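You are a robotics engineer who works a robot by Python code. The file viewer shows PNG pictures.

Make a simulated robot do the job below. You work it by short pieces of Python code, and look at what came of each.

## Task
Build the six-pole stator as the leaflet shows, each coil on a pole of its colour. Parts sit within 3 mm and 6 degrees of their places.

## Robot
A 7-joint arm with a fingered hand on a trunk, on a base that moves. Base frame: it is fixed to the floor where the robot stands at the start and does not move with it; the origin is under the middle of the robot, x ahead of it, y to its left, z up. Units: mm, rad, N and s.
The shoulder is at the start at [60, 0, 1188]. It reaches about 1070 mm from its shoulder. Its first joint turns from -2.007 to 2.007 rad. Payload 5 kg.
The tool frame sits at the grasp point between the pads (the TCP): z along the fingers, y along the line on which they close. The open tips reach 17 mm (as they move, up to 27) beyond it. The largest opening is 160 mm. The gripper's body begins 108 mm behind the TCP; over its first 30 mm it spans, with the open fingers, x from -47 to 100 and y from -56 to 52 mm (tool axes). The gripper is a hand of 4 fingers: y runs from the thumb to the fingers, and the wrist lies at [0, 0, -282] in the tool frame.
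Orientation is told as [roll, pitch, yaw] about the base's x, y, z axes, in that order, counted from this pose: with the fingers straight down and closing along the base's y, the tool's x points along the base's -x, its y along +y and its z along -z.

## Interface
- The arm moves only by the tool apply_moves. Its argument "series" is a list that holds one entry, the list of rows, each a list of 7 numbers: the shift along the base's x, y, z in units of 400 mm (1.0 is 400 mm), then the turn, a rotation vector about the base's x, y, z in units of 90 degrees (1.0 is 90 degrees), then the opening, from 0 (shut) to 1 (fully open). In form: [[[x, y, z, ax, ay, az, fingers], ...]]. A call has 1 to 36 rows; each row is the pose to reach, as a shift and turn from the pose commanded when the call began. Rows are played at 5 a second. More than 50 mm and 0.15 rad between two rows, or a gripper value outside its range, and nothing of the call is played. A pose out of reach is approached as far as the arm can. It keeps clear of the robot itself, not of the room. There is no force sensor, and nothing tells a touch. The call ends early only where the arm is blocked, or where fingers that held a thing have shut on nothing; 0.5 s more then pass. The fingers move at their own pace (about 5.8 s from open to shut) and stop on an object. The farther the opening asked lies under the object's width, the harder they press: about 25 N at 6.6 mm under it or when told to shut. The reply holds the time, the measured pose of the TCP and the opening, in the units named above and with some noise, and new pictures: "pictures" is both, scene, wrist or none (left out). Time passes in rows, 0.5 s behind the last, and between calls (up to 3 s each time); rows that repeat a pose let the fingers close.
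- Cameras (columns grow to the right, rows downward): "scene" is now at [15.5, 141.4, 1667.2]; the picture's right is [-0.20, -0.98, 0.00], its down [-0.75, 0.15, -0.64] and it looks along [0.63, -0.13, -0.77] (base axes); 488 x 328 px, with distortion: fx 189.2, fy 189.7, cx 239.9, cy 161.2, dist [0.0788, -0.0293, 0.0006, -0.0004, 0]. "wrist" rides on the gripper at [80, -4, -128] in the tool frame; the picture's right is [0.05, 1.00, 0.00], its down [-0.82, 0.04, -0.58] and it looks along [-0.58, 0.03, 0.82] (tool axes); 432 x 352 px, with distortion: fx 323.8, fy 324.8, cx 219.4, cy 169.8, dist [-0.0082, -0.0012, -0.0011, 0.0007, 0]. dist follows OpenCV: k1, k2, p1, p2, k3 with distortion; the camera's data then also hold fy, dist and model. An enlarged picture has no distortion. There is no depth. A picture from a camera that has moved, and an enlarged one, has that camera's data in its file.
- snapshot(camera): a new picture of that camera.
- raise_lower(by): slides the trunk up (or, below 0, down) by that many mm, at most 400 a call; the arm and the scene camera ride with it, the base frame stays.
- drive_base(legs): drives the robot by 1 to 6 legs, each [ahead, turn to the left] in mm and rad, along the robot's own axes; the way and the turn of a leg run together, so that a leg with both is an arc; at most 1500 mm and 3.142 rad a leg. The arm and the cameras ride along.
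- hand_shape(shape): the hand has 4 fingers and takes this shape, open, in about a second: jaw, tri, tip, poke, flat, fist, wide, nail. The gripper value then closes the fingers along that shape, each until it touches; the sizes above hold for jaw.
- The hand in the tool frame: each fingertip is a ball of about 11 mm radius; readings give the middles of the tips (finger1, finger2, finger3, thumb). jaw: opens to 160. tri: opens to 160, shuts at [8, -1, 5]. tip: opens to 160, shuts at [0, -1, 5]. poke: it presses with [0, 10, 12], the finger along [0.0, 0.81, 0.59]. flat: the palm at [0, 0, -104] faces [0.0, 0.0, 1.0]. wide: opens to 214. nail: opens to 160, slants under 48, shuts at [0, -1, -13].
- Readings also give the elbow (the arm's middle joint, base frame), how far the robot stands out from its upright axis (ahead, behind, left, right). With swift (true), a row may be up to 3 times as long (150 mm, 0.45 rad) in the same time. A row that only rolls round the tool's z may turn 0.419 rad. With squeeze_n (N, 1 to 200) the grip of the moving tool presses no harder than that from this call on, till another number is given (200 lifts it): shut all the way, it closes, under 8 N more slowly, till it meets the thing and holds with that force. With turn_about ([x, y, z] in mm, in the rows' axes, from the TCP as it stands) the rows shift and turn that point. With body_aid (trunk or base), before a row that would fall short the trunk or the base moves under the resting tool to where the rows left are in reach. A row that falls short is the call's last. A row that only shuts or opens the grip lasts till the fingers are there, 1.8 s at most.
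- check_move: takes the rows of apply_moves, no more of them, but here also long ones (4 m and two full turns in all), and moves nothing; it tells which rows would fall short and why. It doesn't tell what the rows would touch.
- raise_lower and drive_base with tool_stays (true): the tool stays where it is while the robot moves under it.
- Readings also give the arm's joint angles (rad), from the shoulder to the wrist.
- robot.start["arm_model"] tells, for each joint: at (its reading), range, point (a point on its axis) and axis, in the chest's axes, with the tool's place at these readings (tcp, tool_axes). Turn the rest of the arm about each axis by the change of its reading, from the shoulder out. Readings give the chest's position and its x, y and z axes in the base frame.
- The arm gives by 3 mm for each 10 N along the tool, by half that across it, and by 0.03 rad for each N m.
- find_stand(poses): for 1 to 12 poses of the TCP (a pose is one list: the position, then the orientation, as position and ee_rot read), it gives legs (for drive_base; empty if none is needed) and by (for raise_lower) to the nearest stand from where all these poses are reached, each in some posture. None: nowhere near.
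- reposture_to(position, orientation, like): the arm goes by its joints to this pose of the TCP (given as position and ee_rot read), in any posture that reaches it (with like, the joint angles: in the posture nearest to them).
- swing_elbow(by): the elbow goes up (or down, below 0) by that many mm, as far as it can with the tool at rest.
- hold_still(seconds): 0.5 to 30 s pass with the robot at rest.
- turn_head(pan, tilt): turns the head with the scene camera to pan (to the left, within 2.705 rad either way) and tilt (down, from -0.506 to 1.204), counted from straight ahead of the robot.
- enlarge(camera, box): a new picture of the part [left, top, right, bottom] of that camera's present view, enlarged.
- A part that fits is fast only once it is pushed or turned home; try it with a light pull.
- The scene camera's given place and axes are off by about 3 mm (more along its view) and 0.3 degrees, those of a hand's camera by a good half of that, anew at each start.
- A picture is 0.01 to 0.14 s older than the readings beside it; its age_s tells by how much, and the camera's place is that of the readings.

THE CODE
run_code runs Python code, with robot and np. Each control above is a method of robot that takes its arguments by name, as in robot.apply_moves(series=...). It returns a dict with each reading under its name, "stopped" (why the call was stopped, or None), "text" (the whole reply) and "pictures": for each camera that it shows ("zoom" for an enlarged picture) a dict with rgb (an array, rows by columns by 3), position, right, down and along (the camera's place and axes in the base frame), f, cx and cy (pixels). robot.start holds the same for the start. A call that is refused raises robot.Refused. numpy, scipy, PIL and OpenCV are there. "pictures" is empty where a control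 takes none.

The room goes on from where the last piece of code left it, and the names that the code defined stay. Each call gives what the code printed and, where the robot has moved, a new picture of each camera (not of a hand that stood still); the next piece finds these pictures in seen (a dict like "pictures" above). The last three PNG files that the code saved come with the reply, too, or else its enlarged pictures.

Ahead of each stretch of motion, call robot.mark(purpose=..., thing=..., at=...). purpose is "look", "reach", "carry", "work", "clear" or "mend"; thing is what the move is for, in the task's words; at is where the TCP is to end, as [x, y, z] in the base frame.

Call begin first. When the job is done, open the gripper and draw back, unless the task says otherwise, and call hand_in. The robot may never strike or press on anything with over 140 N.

Request:
begin()

```text
The code runs in /workdir/runs/start0.
clock: 0.0
position: [532.3, 114.6, 1154.8]
ee_rot: [0.0, 0.0, 0.001]
finger_gap: 160.1
shape: jaw
fingertips: [[30.0, 89.7, 7.5], [-0.8, 90.6, 6.5], [-30.1, 89.2, 6.6], [-0.4, -92.2, 4.1]]
joint angles: [-0.058, 0.192, 0.204, 1.803, -0.426, 1.358, -1.679]
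elbow: [169.6, 16.5, 1560.8]
trunk travel left (down, up): [-797.0, 193.0]
robot x, y, heading: [-2.7, -1.2, -0.002]
stands out: [585.0, 302.0, 345.0, 345.0]
chest position: [-0.3, -0.9, 1187.9]
chest axes: [[1.0, 0.0, 0.0], [0.0, 1.0, -0.0001], [0.0, 0.0001, 1.0]]
head pan, tilt: [-0.201, 0.871]
at 0 s; pictures: scene, wrist
```

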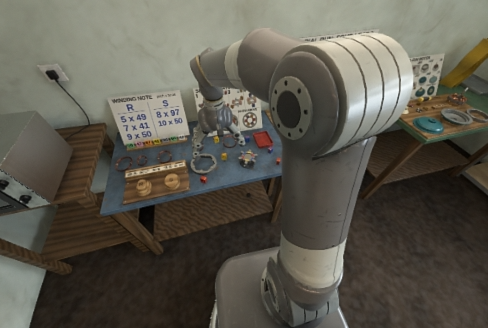

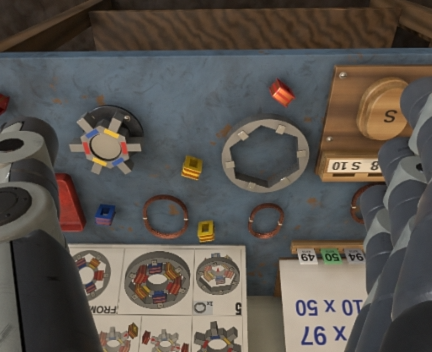

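```python
print(robot.start.keys())
for k,v in robot.start.items():
    if k not in('pictures','text'): print(k,v)
for c,p in robot.start['pictures'].items():
    print(c,{k:v for k,v in p.items() if k!='rgb'})
r=robot.enlarge(camera='scene',box=[180,70,300,190])
r=robot.enlarge(camera='wrist',box=[50,230,250,352])
r=robot.enlarge(camera='wrist',box=[40,70,240,250])
```

```text
dict_keys(['stopped', 'text', 'clock', 'position', 'ee_rot', 'finger_gap', 'shape', 'fingertips', 'joint angles', 'elbow', 'trunk travel left (down, up)', 'robot x, y, heading', 'stands out', 'chest position', 'chest axes', 'head pan, tilt', 'pictures', 'arm_model'])
stopped None
clock 0.0
position [532.3, 114.6, 1154.8]
ee_rot [0.0, 0.0, 0.001]
finger_gap 160.1
shape jaw
fingertips [[30.0, 89.7, 7.5], [-0.8, 90.6, 6.5], [-30.1, 89.2, 6.6], [-0.4, -92.2, 4.1]]
joint angles [-0.058, 0.192, 0.204, 1.803, -0.426, 1.358, -1.679]
elbow [169.6, 16.5, 1560.8]
trunk travel left (down, up) [-797.0, 193.0]
robot x, y, heading [-2.7, -1.2, -0.002]
stands out [585.0, 302.0, 345.0, 345.0]
chest position [-0.3, -0.9, 1187.9]
chest axes [[1.0, 0.0, 0.0], [0.0, 1.0, -0.0001], [0.0, 0.0001, 1.0]]
head pan, tilt [-0.201, 0.871]
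arm_model {'at': [-0.05742, 0.19268, 0.2049, 1.80327, -0.42638, 1.35822, -1.67831], 'range': [[-1.95477, 1.95477], [-0.31416, 2.70526], [-2.56563, 2.56563], [0.03491, 2.56563], [-2.86234, 2.86234], [-2.86234, 2.86234], [-3.00197, 3.00197]], 'point': [[60.0, -0.1, -99.9], [59.9, -0.1, 0.1], [82.1, 1.1, 114.0], [171.3, 14.3, 372.4], [297.8, 48.4, 357.1], [532.6, 114.9, 247.9], [532.6, 114.9, 177.9]], 'axis': [[0.0, 0.0001, -1.0], [-0.0574, 0.9983, 0.0001], [0.1911, 0.0109, 0.9815], [-0.2556, 0.966, 0.039], [0.8782, 0.2488, -0.4084], [0.093, 0.8609, -0.5001], [0.0, 0.0, -1.0]], 'slides': [False, False, False, False, False, False, False], 'tcp': [532.6, 114.9, -33.8], 'tool_axes': [[-1.0, 0.0001, 0.0], [0.0001, 1.0, 0.0], [0.0, 0.0, -1.0]]}
scene {'position': array([  15.5,  141.4, 1667.2]), 'right': array([-1.985e-01, -9.801e-01,  1.000e-04]), 'down': array([-0.7503,  0.1519, -0.6434]), 'along': array([ 0.6306, -0.1278, -0.7655]), 'f': 189.2, 'cx': 239.9, 'cy': 161.2, 'fy': 189.7, 'dist': array([ 0.0788, -0.0293,  0.0006, -0.0004,  0.    ]), 'model': 'radial', 'age_s': 0.051}
wrist {'position': array([ 452.9,  110.3, 1284. ]), 'right': array([-5.060e-02,  9.988e-01,  5.000e-04]), 'down': array([0.8155, 0.041 , 0.5772]), 'along': array([ 0.5765,  0.0296, -0.8166]), 'f': 323.8, 'cx': 219.4, 'cy': 169.8, 'fy': 324.8, 'dist': array([-0.0082, -0.0012, -0.0011,  0.0007,  0.    ]), 'model': 'radial', 'age_s': 0.044}
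at 0 s; pictures: 002_zoom.png, 003_zoom.png, 004_zoom.png
```

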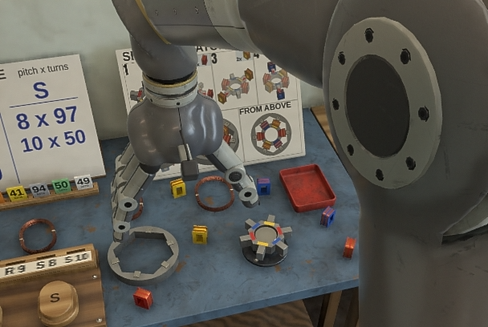

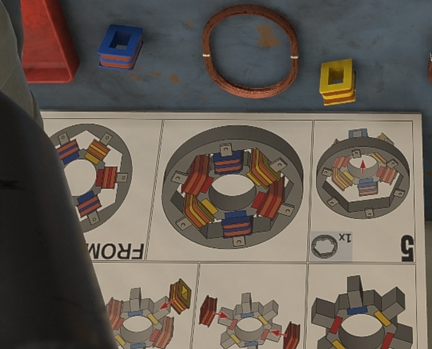

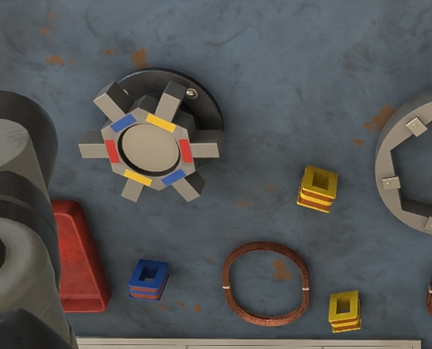

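```python
from PIL import Image
import cv2
def save(p,name,scale=2,rot=False):
    im=Image.fromarray(p['rgb'] if isinstance(p,dict) else p)
    if rot: im=im.rotate(180)
    im=im.resize((int(im.width*scale),int(im.height*scale)),Image.LANCZOS); im.save(name)
def zoom(cam,box,name=None,scale=2,rot=False):
    r=robot.enlarge(camera=cam,box=box)
    p=r['pictures']['zoom']
    if name: save(p,name,scale,rot)
    return p
z1=zoom('scene',[200,78,260,118],'a.png')
z2=zoom('scene',[200,115,272,165],'b.png')
z3=zoom('wrist',[60,240,260,352],'c.png',2,True)
print({k:v for k,v in z1.items() if k!='rgb'},z1['rgb'].shape)
```

```text
{'position': array([  15.5,  141.4, 1667.2]), 'right': array([-1.985e-01, -9.801e-01,  1.000e-04]), 'down': array([-0.7503,  0.1519, -0.6434]), 'along': array([ 0.6306, -0.1278, -0.7655]), 'f': 1549.0, 'cx': 324.3, 'cy': 674.3, 'age_s': 0.051} (327, 488, 3)
at 0 s; pictures: a.png, b.png, c.png
```

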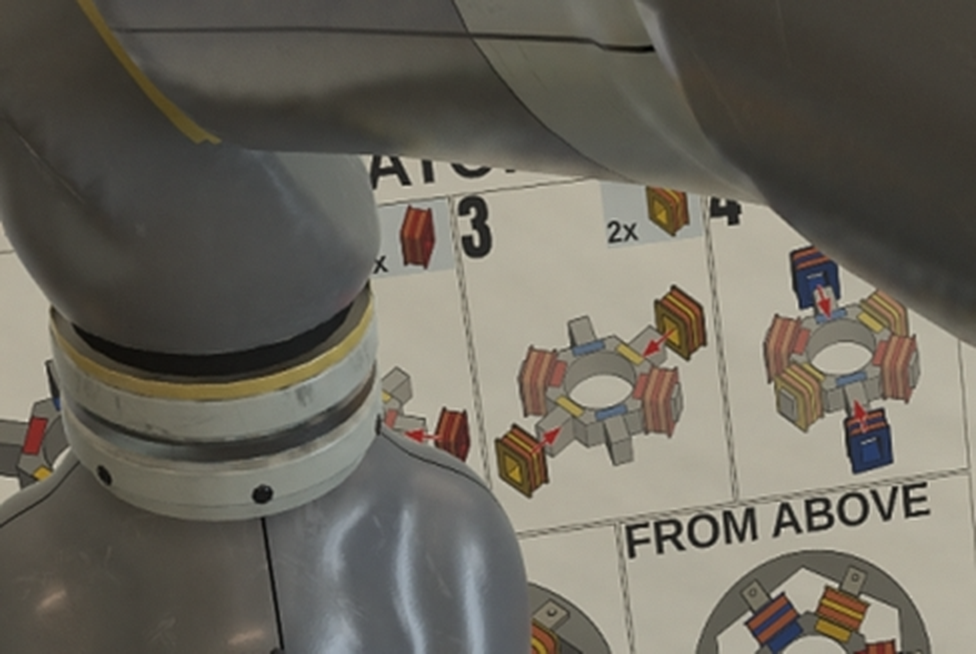

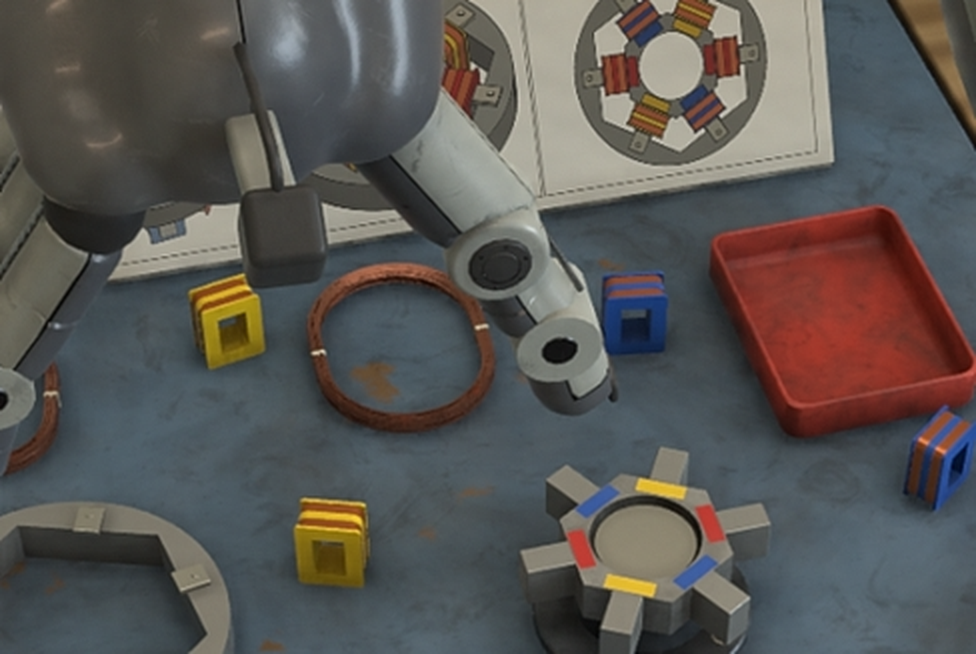

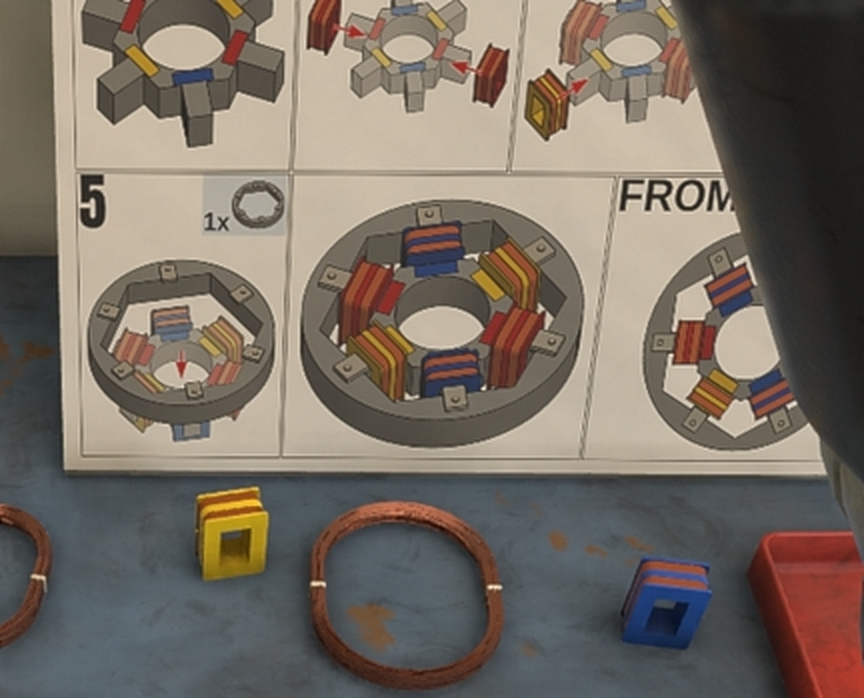

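```python
Z={}
def zc(cam,cx,cy,w,name,scale=2,rot=False):
    W,H=(488,328) if cam=='scene' else (432,352)
    h=w*H/W
    p=zoom(cam,[cx-w/2,cy-h/2,cx+w/2,cy+h/2],name+'.png',scale,rot)
    Z[name]=p
    return p
zc('scene',247,160,40,'s_hub')
zc('wrist',107,141,90,'w_hub')
zc('wrist',266,156,110,'w_ring')
for k,p in Z.items(): print(k,p['f'],p['cx'],p['cy'],p['rgb'].shape)
```

```text
s_hub 2310.9 157.6 178.0 (327, 488, 3)
w_hub 1542.1 752.5 311.1 (349, 432, 3)
w_ring 1265.4 33.8 228.2 (349, 432, 3)
at 0 s; pictures: s_hub.png, w_hub.png, w_ring.png
```

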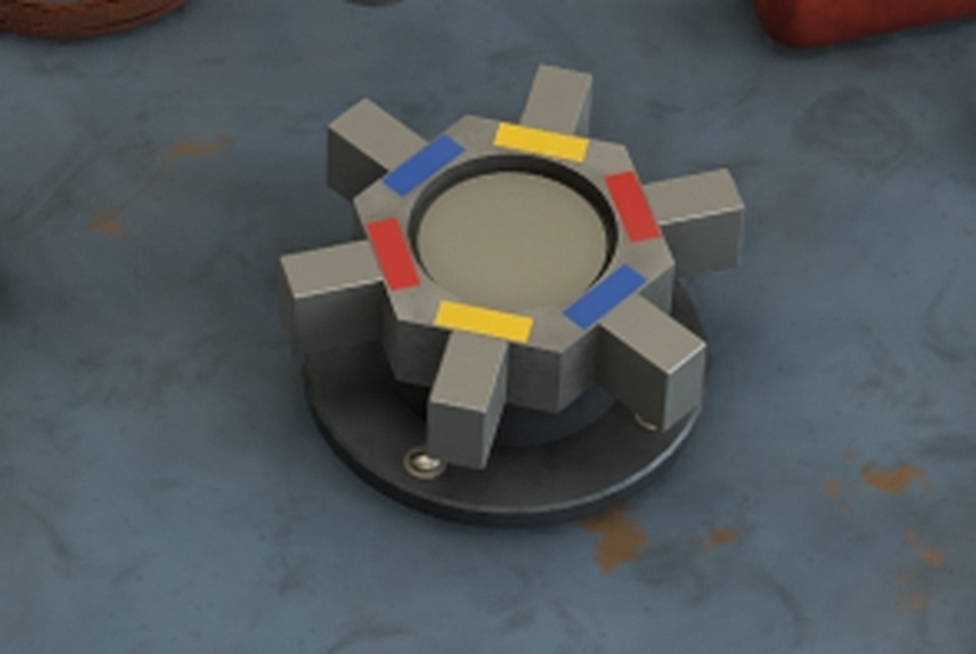

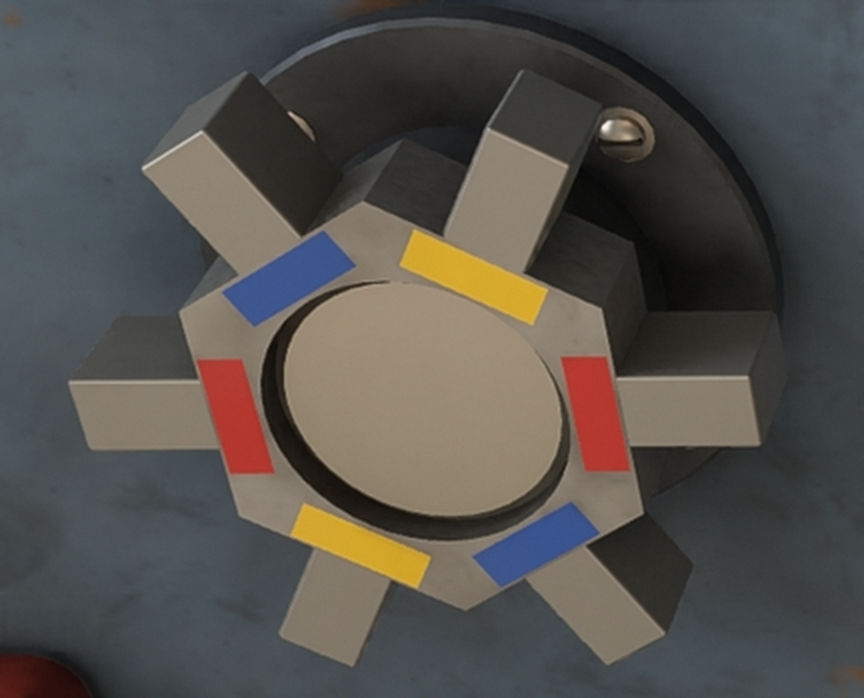

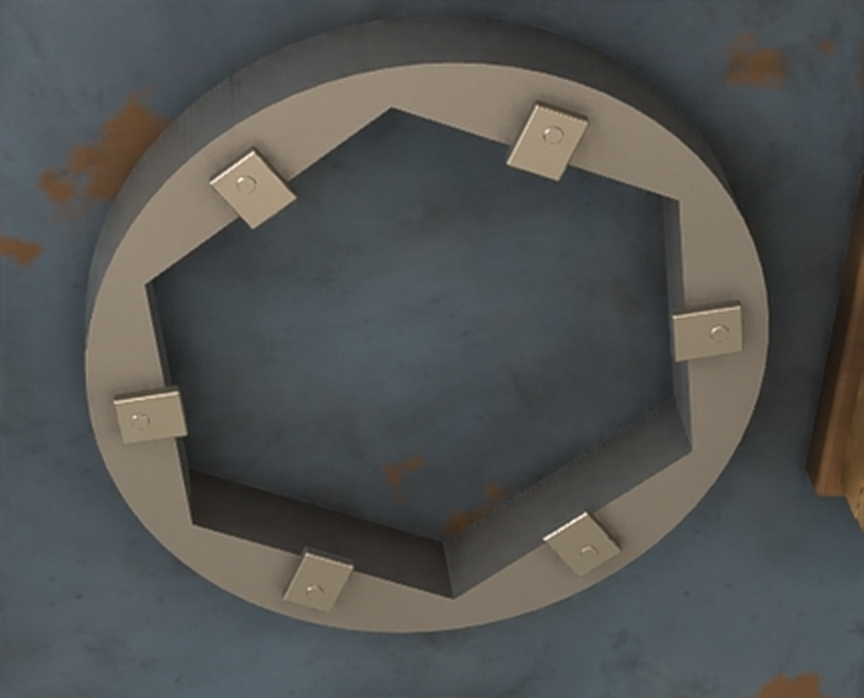

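```python
def ray(p,u,v,scale=2):
    u=(u+0.5)/scale-0.5; v=(v+0.5)/scale-0.5
    if 'dist' in p and p.get('dist') is not None:
        K=np.array([[p['f'],0,p['cx']],[0,p.get('fy',p['f']),p['cy']],[0,0,1]])
        x,y=cv2.undistortPoints(np.array([[[u,v]]],float),K,np.array(p['dist'])).ravel()
    else:
        x=(u-p['cx'])/p['f']; y=(v-p['cy'])/p.get('fy',p['f'])
    d=np.array(p['along'])+x*np.array(p['right'])+y*np.array(p['down'])
    return np.array(p['position'],float),d/np.linalg.norm(d)
def tri(*obs):
    A=np.zeros((3,3));b=np.zeros(3);R=[]
    for (p,u,v) in obs:
        if isinstance(p,str): p=Z[p]
        o,d=ray(p,u,v); M=np.eye(3)-np.outer(d,d);A+=M;b+=M@o;R.append((o,d))
    x=np.linalg.solve(A,b)
    return x,[round(float(np.linalg.norm(np.cross(x-o,d))),2) for o,d in R]
def onz(p,u,v,z,scale=2):
    if isinstance(p,str): p=Z[p]
    o,d=ray(p,u,v,scale); return o+d*(z-o[2])/d[2]
def proj(p,X,scale=2):
    if isinstance(p,str): p=Z[p]
    X=np.atleast_2d(np.array(X,float))-np.array(p['position'])
    x=X@np.array(p['right']);y=X@np.array(p['down']);z=X@np.array(p['along'])
    x=x/z;y=y/z
    if p.get('dist') is not None:
        k1,k2,p1,p2,k3=p['dist'];r2=x*x+y*y;f=1+k1*r2+k2*r2*r2+k3*r2**3
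        x,y=x*f+2*p1*x*y+p2*(r2+2*x*x),y*f+p1*(r2+2*y*y)+2*p2*x*y
    u=p['f']*x+p['cx'];v=p.get('fy',p['f'])*y+p['cy']
    return np.stack([(u+0.5)*scale-0.5,(v+0.5)*scale-0.5],-1)
np.set_printoptions(precision=1,suppress=True,linewidth=160)
pairs={'Ynear_L':((429,403),(568,165)),'Ynear_R':((486,411),(489,128)),
'Bnear_L':((668,375),(203,131)),'Bnear_R':((705,343),(143,167)),
'Rright_n':((744,206),(70,381)),'Rright_f':((727,169),(90,449)),
'Yfar_R':((592,73),(279,634)),'Yfar_L':((541,65),(354,665)),
'Bfar_R':((365,98),(609,664)),'Bfar_L':((329,124),(665,632)),
'Rleft_f':((281,257),(760,445)),'Rleft_n':((296,297),(750,377)),
'Ynear_Lbot':((427,458),(601,104)),'Ynear_Rbot':((484,468),(524,69)),
'hex1':((398,319),(604,308)),'hex2':((560,351),(364,202)),'hex3':((674,262),(180,313)),'hex4':((626,146),(239,517)),'hex5':((470,116),(465,610)),'hex6':((354,201),(644,513)),
'hex2bot':((557,412),(405,139)),'bolt':((425,463),(624,133))}
P={}
for k,(a,b) in pairs.items():
    P[k],e=tri(('s_hub',*a),('w_hub',*b)); print(k,P[k],e)
```

```text
Ynear_L [684.  -24.4 836.2] [4.41, 4.41]
Ynear_R [677.3 -36.  838.1] [3.92, 3.92]
Bnear_L [676.9 -79.2 842.6] [4.43, 4.43]
Bnear_R [682.4 -89.  845.2] [4.12, 4.12]
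Rright_n [ 720.3 -107.8  848. ] [4.12, 4.12]
Rright_f [ 732.6 -106.8  848.6] [4.43, 4.43]
Yfar_R [767.2 -81.5 851.3] [4.1, 4.1]
Yfar_L [775.4 -70.9 848.1] [4.3, 4.3]
Bfar_R [777.4 -27.9 842.8] [4.33, 4.33]
Bfar_L [771.5 -17.7 841.4] [4.1, 4.1]
Rleft_f [738.5   0.3 832.1] [4.04, 4.04]
Rleft_n [725.9  -0.7 831.1] [3.74, 3.74]
Ynear_Lbot [683.3 -24.1 816.1] [4.09, 4.09]
Ynear_Rbot [677.7 -36.3 816. ] [3.8, 3.8]
hex1 [710.  -22.1 836.8] [3.9, 3.9]
hex2 [688.5 -56.1 842.8] [4.17, 4.17]
hex3 [707.7 -87.8 846.3] [4.28, 4.28]
hex4 [746.  -85.3 847. ] [4.46, 4.46]
hex5 [766.9 -51.7 842.5] [4.37, 4.37]
hex6 [750.2 -19.9 836. ] [4.35, 4.35]
hex2bot [689.8 -56.8 818.2] [4.13, 4.13]
bolt [700.7 -27.8 792. ] [4.09, 4.09]
at 0 s; pictures: none, as the robot has not moved
```

```python
zc('wrist',282,93,50,'w_r1')
zc('wrist',192,167,50,'w_y1')
zc('wrist',105,214,50,'w_b1')
```

```text
at 0 s; pictures: w_r1.png, w_y1.png, w_b1.png
```

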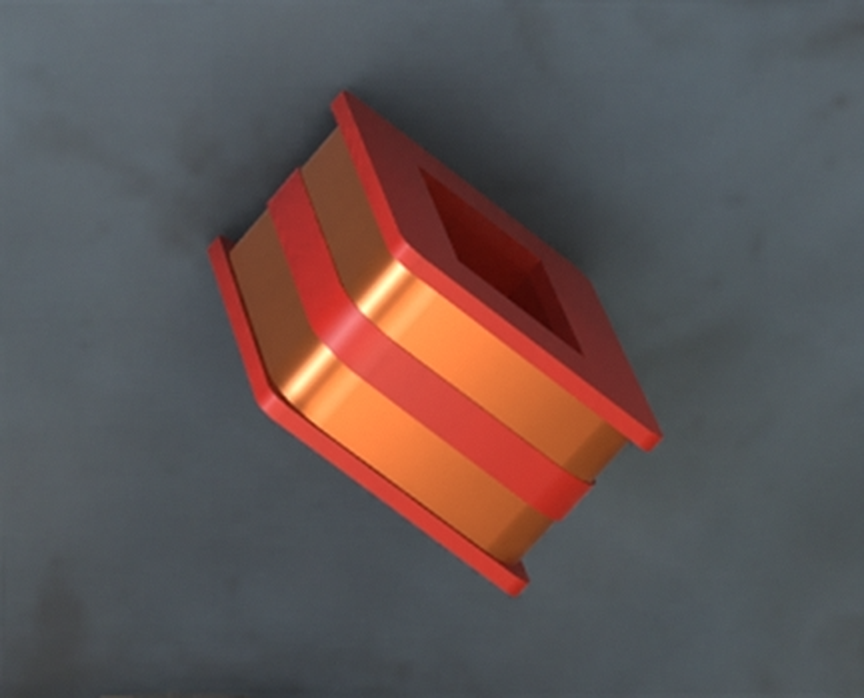

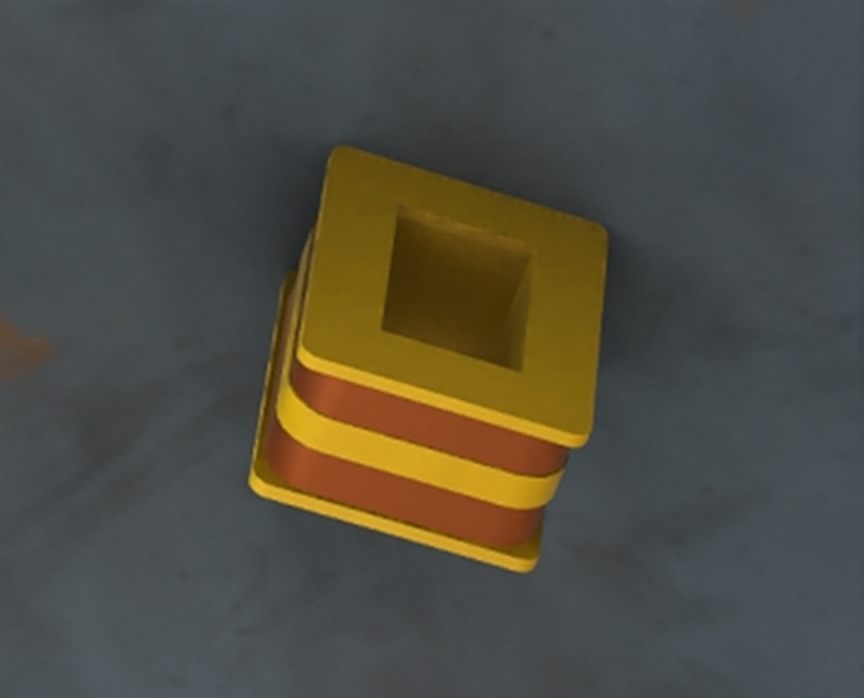

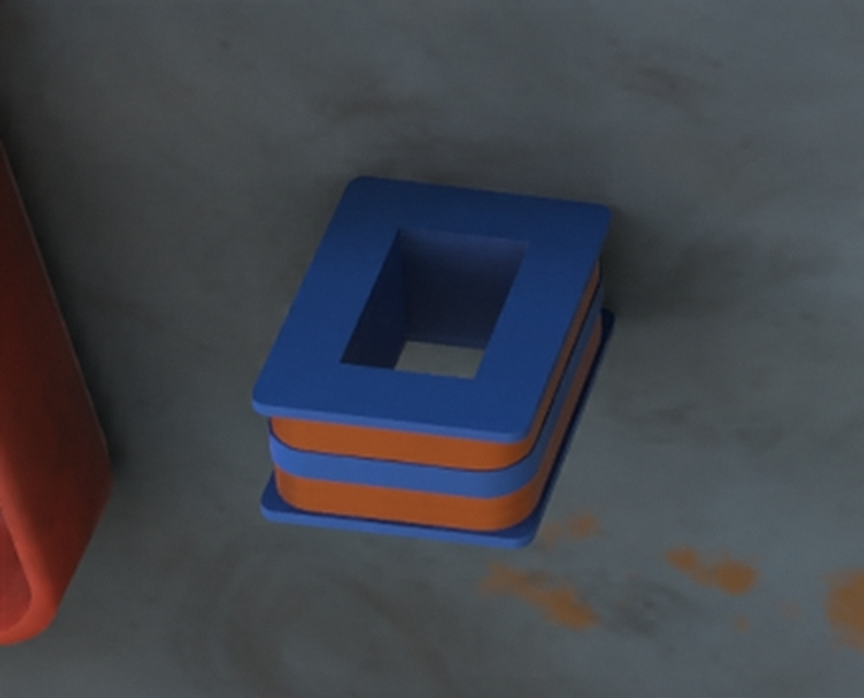

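```python
zc('scene',274,156,36,'s_b2r2')
zc('scene',203,179,24,'s_r1')
zc('scene',250,119,26,'s_leaf')
```

```text
at 0 s; pictures: s_b2r2.png, s_r1.png, s_leaf.png
```

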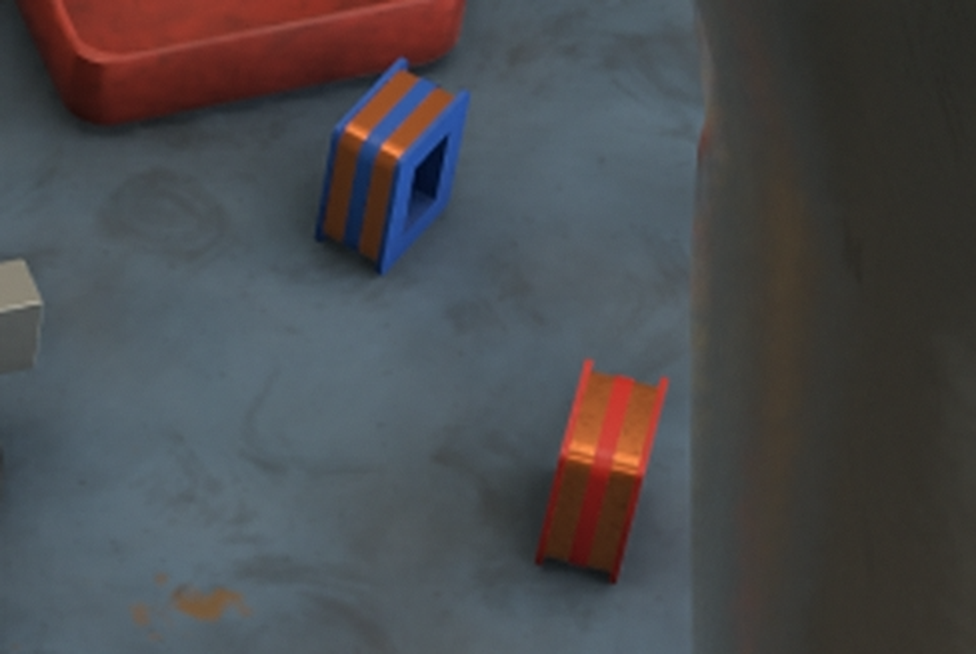

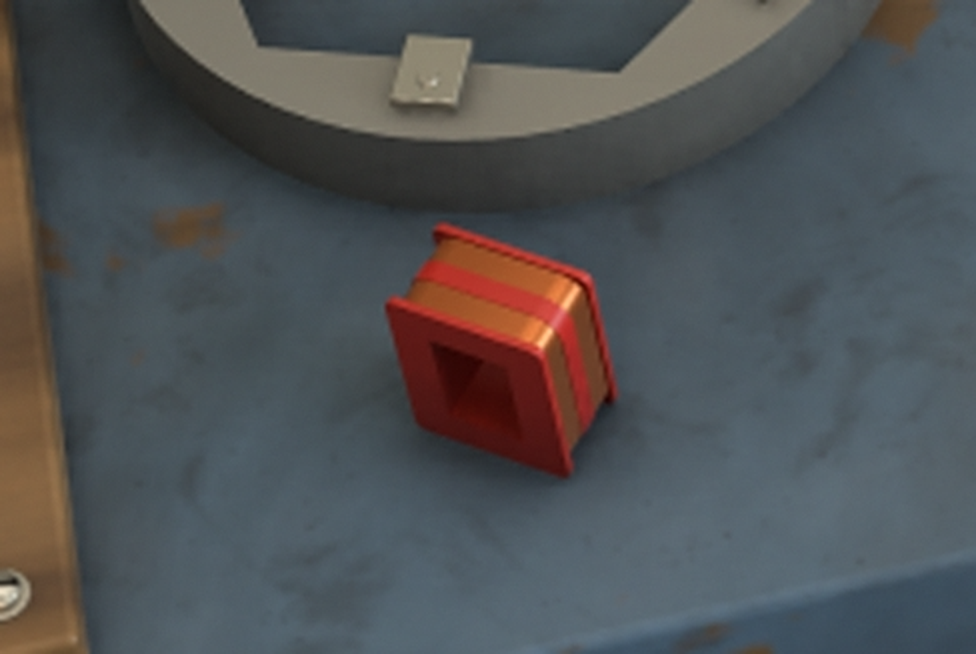

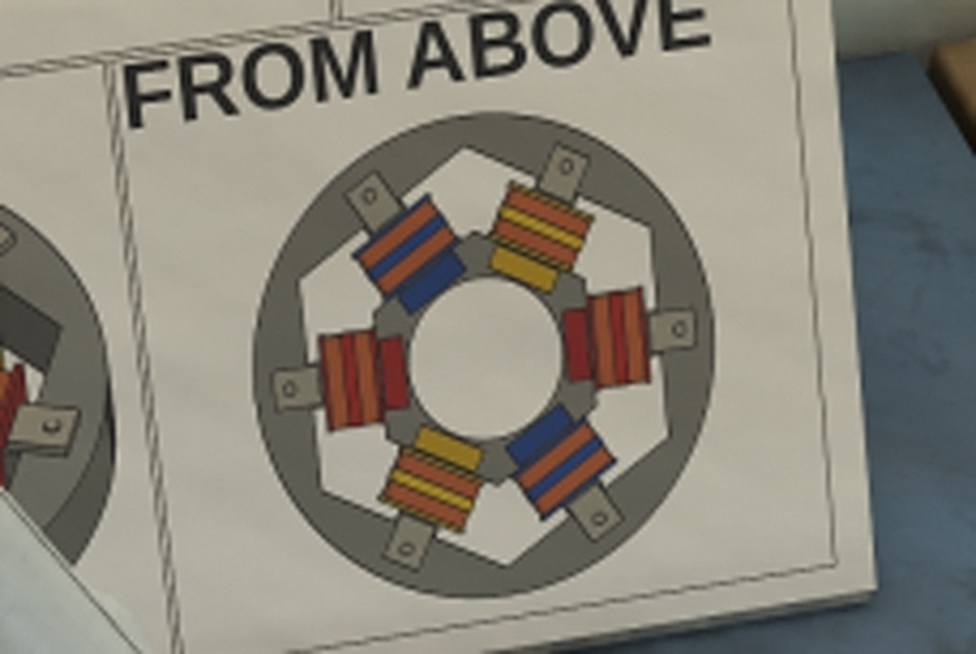

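```python
from scipy.optimize import least_squares
from scipy.spatial.transform import Rotation as Rot
def corr(p,c):
    # c: 3 rot (deg, camera axes), 3 shift (mm, camera axes)
    Rm=np.stack([p['right'],p['down'],p['along']],1)
    U,_,Vt=np.linalg.svd(Rm);Rm=U@Vt
    R2=Rm@Rot.from_rotvec(np.radians(c[:3])).as_matrix()
    q=dict(p);q['right'],q['down'],q['along']=R2.T;q['position']=np.array(p['position'])+Rm@np.array(c[3:6]);return q
def Rz(a): 
    a=np.radians(a);return np.array([[np.cos(a),-np.sin(a),0],[np.sin(a),np.cos(a),0],[0,0,1]])
# hub: pole k at angle a+60k ; k=0 yellow far, 1 blue far-left, 2 red left, 3 yellow near, 4 blue near, 5 red right
def hubpts(h):
    x,y,z,a,Rt,w,hp,ap,dz,hh=h
    def pt(k,r,t,zz): return np.array([x,y,z])+Rz(a+60*k)@np.array([r,t,zz])
    s=ap*np.tan(np.pi/6)
    return {'Ynear_L':pt(3,Rt,-w/2,0),'Ynear_R':pt(3,Rt,w/2,0),'Bnear_L':pt(4,Rt,-w/2,0),'Bnear_R':pt(4,Rt,w/2,0),
     'Rright_n':pt(5,Rt,-w/2,0),'Rright_f':pt(5,Rt,w/2,0),'Yfar_R':pt(0,Rt,-w/2,0),'Yfar_L':pt(0,Rt,w/2,0),
     'Bfar_R':pt(1,Rt,-w/2,0),'Bfar_L':pt(1,Rt,w/2,0),'Rleft_f':pt(2,Rt,-w/2,0),'Rleft_n':pt(2,Rt,w/2,0),
     'Ynear_Lbot':pt(3,Rt,-w/2,-hp),'Ynear_Rbot':pt(3,Rt,w/2,-hp),
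     'hex1':pt(3,ap,-s,dz),'hex2':pt(4,ap,-s,dz),'hex3':pt(5,ap,-s,dz),'hex4':pt(0,ap,-s,dz),'hex5':pt(1,ap,-s,dz),'hex6':pt(2,ap,-s,dz),'hex2bot':pt(4,ap,-s,dz-hh)}
# table texture matches between scene and wrist via rectification
zs=zoom('scene',[175,120,295,200]); zw=robot.snapshot(camera='wrist')['pictures']['wrist']
def tiles(cam,boxes):
    return [zoom(cam,b) for b in boxes]
TS=tiles('scene',[[x,y,x+60,y+40] for x in (170,225) for y in (122,156)])
TW=tiles('wrist',[[x,y,x+150,y+122] for x in (0,110,220) for y in (40,140)])
def ortho(pics,z,x0,x1,y0,y1,res=0.5):
    xs=np.arange(x1,x0,-res);ys=np.arange(y1,y0,-res)
    X,Y=np.meshgrid(xs,ys,indexing='ij');Pn=np.stack([X,Y,np.full_like(X,z)],-1).reshape(-1,3)
    out=np.zeros(X.shape+(3,),np.uint8)
    for p in pics:
        uv=proj(p,Pn,1).reshape(X.shape+(2,)).astype(np.float32)
        H,W=p['rgb'].shape[:2]
        m=(uv[...,0]>0)&(uv[...,0]<W-1)&(uv[...,1]>0)&(uv[...,1]<H-1)
        im=cv2.remap(p['rgb'],uv[...,0],uv[...,1],cv2.INTER_CUBIC);out[m]=im[m]
    return out
def f(v):
    h=v[:10];cs=v[10:16];cw=v[16:22]
    M=hubpts(h);ps=corr(Z['s_hub'],cs);pw=corr(Z['w_hub'],cw);r=[]
    for k in M:
        r+=list((proj(ps,M[k])[0]-pairs[k][0])/2);r+=list((proj(pw,M[k])[0]-pairs[k][1])/2)
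    r+=list(cs/np.array([.3,.3,.3,3,3,4]))+list(cw/np.array([.17,.17,.17,1.7,1.7,2.2]))
    return np.array(r)
s=least_squares(f,np.r_[[728,-54,842,-30,54,12,21,31,0,22],np.zeros(12)])
np.set_printoptions(precision=2)
print(s.x,np.sqrt(np.mean(s.fun**2)));print(np.sqrt(np.diag(np.linalg.inv(s.jac.T@s.jac))))
cs0=s.x[10:16];cw0=s.x[16:22];h0=s.x[:10]
save(ortho([corr(p,cs0) for p in TS],780,580,940,-300,300,0.6),'os.png',1)
save(ortho([corr(p,cw0) for p in TW],780,580,940,-300,300,0.6),'ow.png',1)
```

```text
[726.31 -54.16 849.25 -26.59  55.57  12.94  21.03  33.93   0.56  21.92   0.26   0.11   0.03   1.25  -2.19  -0.34  -0.06   0.02   0.02   0.51  -0.6    0.31] 0.5190491110040365
[3.82 2.51 5.04 0.17 0.5  0.19 0.43 0.32 0.22 0.56 0.14 0.15 0.18 2.54 2.57 3.97 0.14 0.15 0.14 1.62 1.63 2.19]
at 0 s; pictures: os.png, ow.png
```

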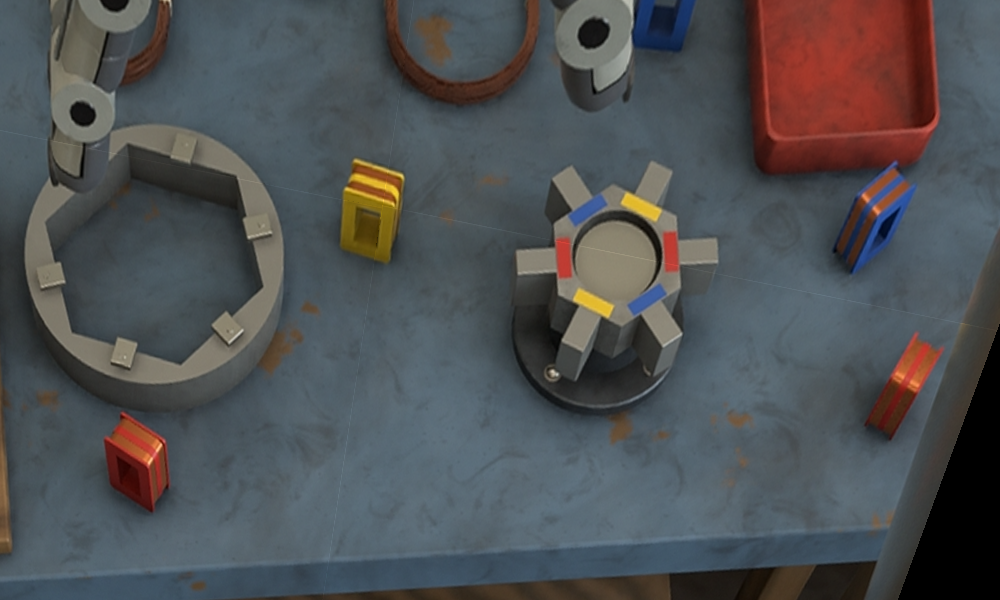

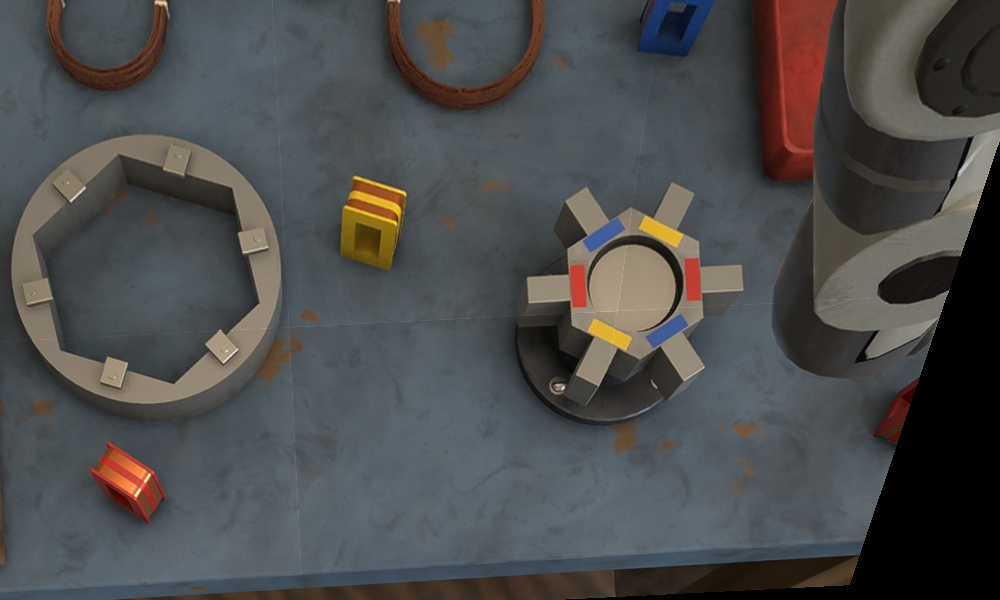

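```python
def gray(a): return cv2.cvtColor(a,cv2.COLOR_RGB2GRAY).astype(np.float32)
def hp(a):
    a=a.astype(np.float32); return cv2.GaussianBlur(a,(0,0),1.0)/ (cv2.GaussianBlur(a,(0,0),10)+5)
def match_plane(PA,PB,z,pts,res=0.5,half=16,srch=12):
    out=[]
    for (x,y) in pts:
        A=ortho(PA,z,x-half,x+half,y-half,y+half,res);B=ortho(PB,z,x-half-srch,x+half+srch,y-half-srch,y+half+srch,res)
        if (A.sum(2)==0).mean()>0.02 or (B.sum(2)==0).mean()>0.3: continue
        A2=ortho(PA,z,x-half-srch,x+half+srch,y-half-srch,y+half+srch,res);n=int(round(srch/res))
        a=hp(A2)[n:-n,n:-n];b=hp(B)
        R=cv2.matchTemplate(b,a,cv2.TM_CCOEFF_NORMED);_,mx,_,(j,i)=cv2.minMaxLoc(R)
        if 0<i<R.shape[0]-1 and 0<j<R.shape[1]-1:
            di=0.5*(R[i-1,j]-R[i+1,j])/(R[i-1,j]-2*R[i,j]+R[i+1,j]);dj=0.5*(R[i,j-1]-R[i,j+1])/(R[i,j-1]-2*R[i,j]+R[i,j+1])
            out.append(((x,y),(x-(i+di-n)*res,y-(j+dj-n)*res),mx))
    return out
TS=tiles('scene',[[x,y,x+64,y+43] for x in (165,195,225) for y in (118,135,152)])
TW=tiles('wrist',[[x,y,x+150,y+122] for x in (0,80,160,240) for y in (30,90,150)])
px=[(435,40),(492,181),(447,217),(311,308),(278,350),(45,398),(620,428),(738,418),(742,460),(150,213),(662,436),(540,460),(400,480),(420,330),(300,450)]
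pts=[(940-0.6*v,300-0.6*u) for u,v in px]
PS=[corr(p,cs0) for p in TS];PW=[corr(p,cw0) for p in TW]
zt=797
pts2=[tuple((np.array(PS[0]['position'])+(np.array([x,y,780])-PS[0]['position'])*(zt-PS[0]['position'][2])/(780-PS[0]['position'][2]))[:2]) for x,y in pts]
m=match_plane(PS,PW,zt,pts2,half=12,srch=6)
for a,b,c in m: print(np.array(a),np.array(b)-a,round(c,2))
```

```text
[898.8   40.93] [-0.9 -0.8] 0.98
[815.82   7.38] [-0.5  -0.75] 0.93
[794.63  33.87] [-0.56 -0.61] 0.95
[741.08 113.91] [-0.49 -0.12] 0.97
[716.36 133.33] [-0.52 -0.06] 0.9
[688.11 270.45] [-0.4   0.39] 0.98
[670.45 -67.95] [-1.99 -0.14] 0.88
[ 676.34 -137.39] [-0.68 -0.45] 0.98
[ 651.62 -139.75] [-0.77 -0.43] 0.89
[796.99 208.66] [-0.14 -0.11] 0.88
[665.74 -92.67] [-0.61 -0.46] 0.92
[651.62 -20.87] [-0.56 -0.48] 0.88
[639.85  61.53] [-0.59 -0.29] 0.46
[728.13  49.76] [-0.61 -0.42] 0.94
[657.51 120.38] [-0.49 -0.03] 0.96
at 0 s; pictures: 047_zoom.png, 048_zoom.png, 049_zoom.png
```

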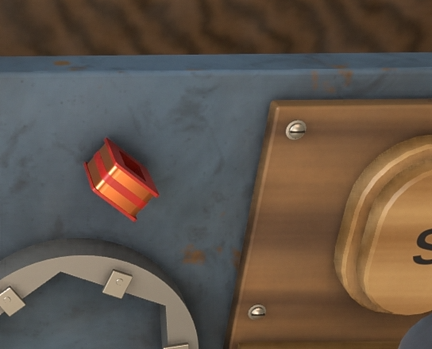

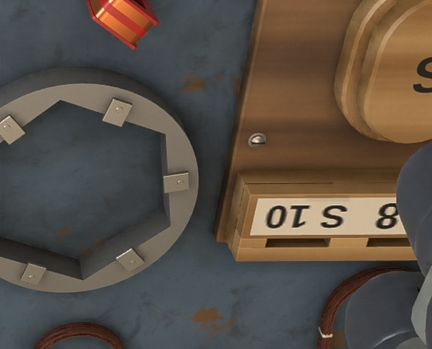

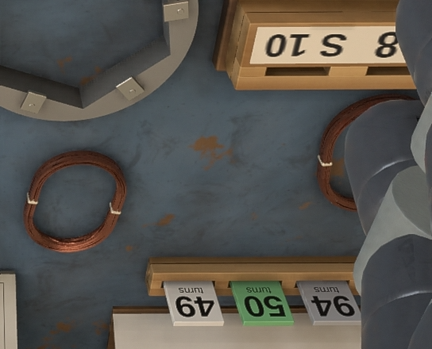

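```python
mm=[(a,b) for a,b,c in m if c>0.85 and abs(b[0]-a[0])<1.5]
obsS=[proj(corr(Z['s_hub'],cs0),[*a,zt])[0] for a,b in mm];obsW=[proj(corr(Z['w_hub'],cw0),[*b,zt])[0] for a,b in mm]
def f2(v):
    r=list(f(v[:22]));cs=v[10:16];cw=v[16:22];ps=corr(Z['s_hub'],cs);pw=corr(Z['w_hub'],cw)
    for a,b in zip(obsS,obsW):
        r+=list((onz(ps,*a,v[22])-onz(pw,*b,v[22]))[:2]/0.1)
    return np.array(r)
s=least_squares(f2,np.r_[h0,cs0,cw0,797])
print(s.x,np.sqrt(np.mean(s.fun**2)));print(np.sqrt(np.diag(np.linalg.inv(s.jac.T@s.jac))))
h1=s.x[:10];cs1=s.x[10:16];cw1=s.x[16:22];zt=s.x[22]
# coil box fit. coil frame: a = bore axis, t = across, z up from the centre
def cpt(c,dims,sa,st,sz,hole=False):
    T,W,H,hw,hh=dims
    return np.array([c[0],c[1],zt+H/2])+Rz(c[2])@np.array([sa*T/2,st*(hw if hole else W)/2,sz*(hh if hole else H)/2])
# axis a points away from robot (+x), t = left(+y) = picture right
ob={'w_y1':[((-1,-1,-1,0),(331,142)),((-1,1,-1,0),(610,225)),((-1,-1,1,0),(296,352)),((-1,1,1,0),(589,439)),((1,-1,1,0),(246,494)),((1,1,1,0),(537,576)),((-1,-1,-1,1),(399,204)),((-1,1,-1,1),(534,243)),((-1,-1,1,1),(382,330)),((-1,1,1,1),(521,372))],
'w_b1':[((-1,-1,-1,0),(351,175)),((-1,1,-1,0),(615,206)),((-1,-1,1,0),(249,402)),((-1,1,1,0),(528,434)),((1,-1,1,0),(257,519)),((1,1,1,0),(530,550)),((-1,-1,-1,1),(399,228)),((-1,1,-1,1),(528,241)),((-1,-1,1,1),(340,363)),((-1,1,1,1),(475,379))],
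'w_r1':[((-1,-1,-1,0),(344,88)),((-1,-1,1,0),(408,246)),((-1,1,1,0),(665,438)),((1,-1,1,0),(259,409)),((1,1,1,0),(519,600)),((1,-1,-1,0),(206,248)),((-1,-1,-1,1),(419,165)),((-1,1,-1,1),(543,263)),((-1,-1,1,1),(460,262)),((-1,1,1,1),(584,355))]}
def f3(v):
    r=[]
    for i,(k,o) in enumerate(ob.items()):
        p=corr(Z[k],cw1)
        for a,uv in o: r+=list(proj(p,cpt(v[5+3*i:8+3*i],v[:5],*a))[0]-uv)
    return np.array(r)
s=least_squares(f3,[16,28,36,14,22,775,75,-15,900,-100,0,650,215,-40]);print(s.x,np.sqrt(np.mean(s.fun**2)))
cd=s.x[:5]
# ring
pr=corr(Z['w_ring'],cw1)
def f4(v):
    x,y,H,a,ap=v;r=[]
    for k,uv in enumerate([(454,598),(692,451),(679,201),(392,107),(146,286),(193,523)]):
        r+=list(proj(pr,np.array([x,y,zt+H])+Rz(a+60*k)@[ap/np.cos(np.pi/6),0,0])[0]-uv)
    for k,uv in [(0,(446,541)),(5,(191,470))]:
        r+=list(proj(pr,np.array([x,y,zt])+Rz(a+60*k)@[ap/np.cos(np.pi/6),0,0])[0]-uv)
    return r
s=least_squares(f4,[760,200,20,5,56]);print('ring',s.x,np.sqrt(np.mean(s.fun**2)));rg=s.x
for uv in [(86,360),(769,330),(410,632),(450,63)]:print(np.linalg.norm(onz(pr,*uv,zt+rg[2])[:2]-rg[:2]))
for uv in [(673,317),(675,361),(740,306),(742,350)]:print(onz(pr,*uv,zt+rg[2]+2)[:2]-rg[:2])
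p=corr(Z['s_b2r2'],cs1)
print('r2',[onz(p,*uv,zt+cd[2]) for uv in [(585,359),(669,378),(643,474),(559,455)]])
print('b2',[onz(p,*uv,zt+cd[2]) for uv in [(401,56),(470,90),(402,165),(332,130)]])
zc('wrist',206,231,60,'w_y2')
zc('wrist',216,176,432,'w_all')
zc('scene',225,125,60,'s_hand')
```

```text
[727.19 -57.01 848.85 -26.49  55.74  12.98  21.05  34.03   0.55  21.88   0.21   0.38  -0.11  -1.26  -3.88  -0.6   -0.1   -0.16  -0.2   -0.17  -1.29   0.28
 799.17] 0.6851551827059558
[3.49 2.27 4.52 0.16 0.45 0.18 0.42 0.29 0.22 0.55 0.09 0.1  0.11 1.79 1.71 3.93 0.1  0.1  0.12 1.51 1.51 2.18 4.84]
[ 18.27  29.92  37.57  14.57  22.51 779.16  77.24 -16.72 901.31 -92.19  -6.28 634.55 211.94 -33.  ] 1.809405972515863
ring [752.03 202.1   21.6   13.66  56.29] 0.9468868982879056
74.206265876876
74.0546225533863
73.99497868382369
73.93147843779731
[-17.56  50.75]
[-6.42 53.32]
[-21.08  64.51]
[-10.02  67.24]
r2 [array([ 695.52, -227.98,  836.75]), array([ 686.73, -244.03,  836.75]), array([ 661.95, -229.43,  836.75]), array([ 670.52, -213.59,  836.75])]
b2 [array([ 791.88, -216.91,  836.75]), array([ 778.42, -228.99,  836.75]), array([ 758.91, -206.68,  836.75]), array([ 772.43, -194.49,  836.75])]
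at 0 s; pictures: w_y2.png, w_all.png, s_hand.png
```

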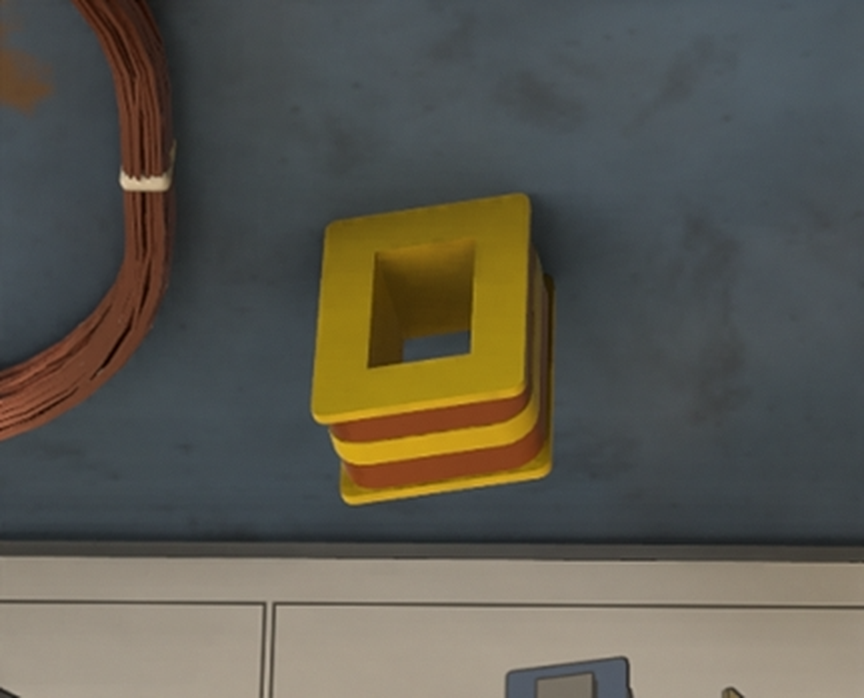

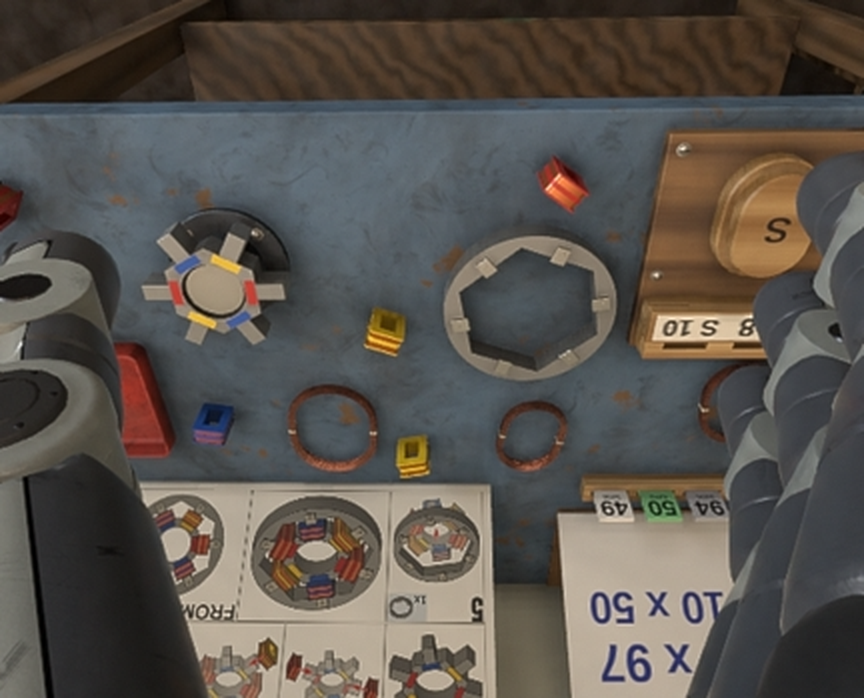

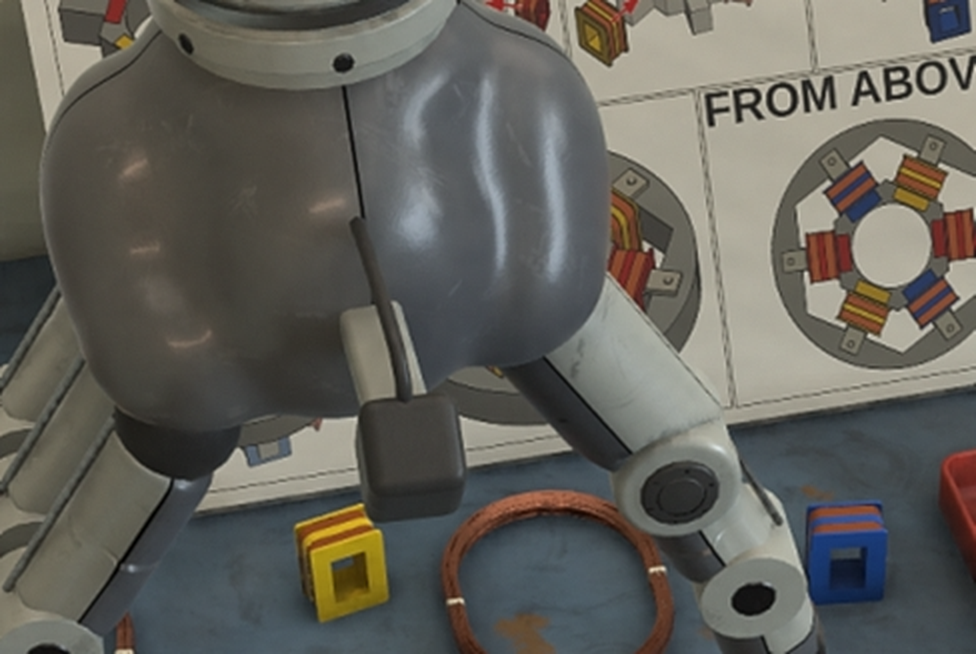

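```python
d=np.radians
poses=[[634,212,828,0,0,d(-33)],[724,10,848,0,0,d(-86.5)],[679,-229,828,0,0,d(-119)],[731,-124,848,0,0,d(-86.5)],
[779,77,828,0,0,d(-16.7)],[935,105,828,0,0,d(13)],[935,105,920,0,0,d(13)],[901,-92,828,0,0,d(-6)],[775,-212,828,0,0,d(42)],[670,-94,848,0,0,d(33.5)],[752,202,815,0,0,d(-16)],[727,-57,900,0,0,d(-26.5)]]
r=robot.find_stand(poses=poses);print(r['text'])
p=corr(Z['w_y2'],cw1)
print([onz(p,*uv,zt+cd[2]) for uv in [(309,420),(526,388),(552,475),(341,508)]])
p=corr(Z['w_all'],cw1)
print('leaflet foot',[onz(p,*uv,zt) for uv in [(150,484),(490,485)]],'table edge',[onz(p,*uv,zt) for uv in [(10,116),(850,108)]])
print('board',[onz(p,*uv,zt) for uv in [(670,130),(630,355)]])
zc('scene',244,164,488,'s_all')
```

```text
legs: [[300.0, 0.0]]
by: 0.0
[array([930.53,  89.65, 836.75]), array([922.57, 119.31, 836.75]), array([939.64, 123.61, 836.75]), array([947.99,  94.35, 836.75])]
leaflet foot [array([1013.63, -185.3 ,  799.17]), array([994.06, 192.1 , 799.17])] table edge [array([ 610.96, -205.09,  799.17]), array([572.1 , 417.65, 799.17])]
board [array([595.15, 289.34, 799.17]), array([806.84, 306.69, 799.17])]
at 0 s; pictures: scene, wrist, s_all.png
```

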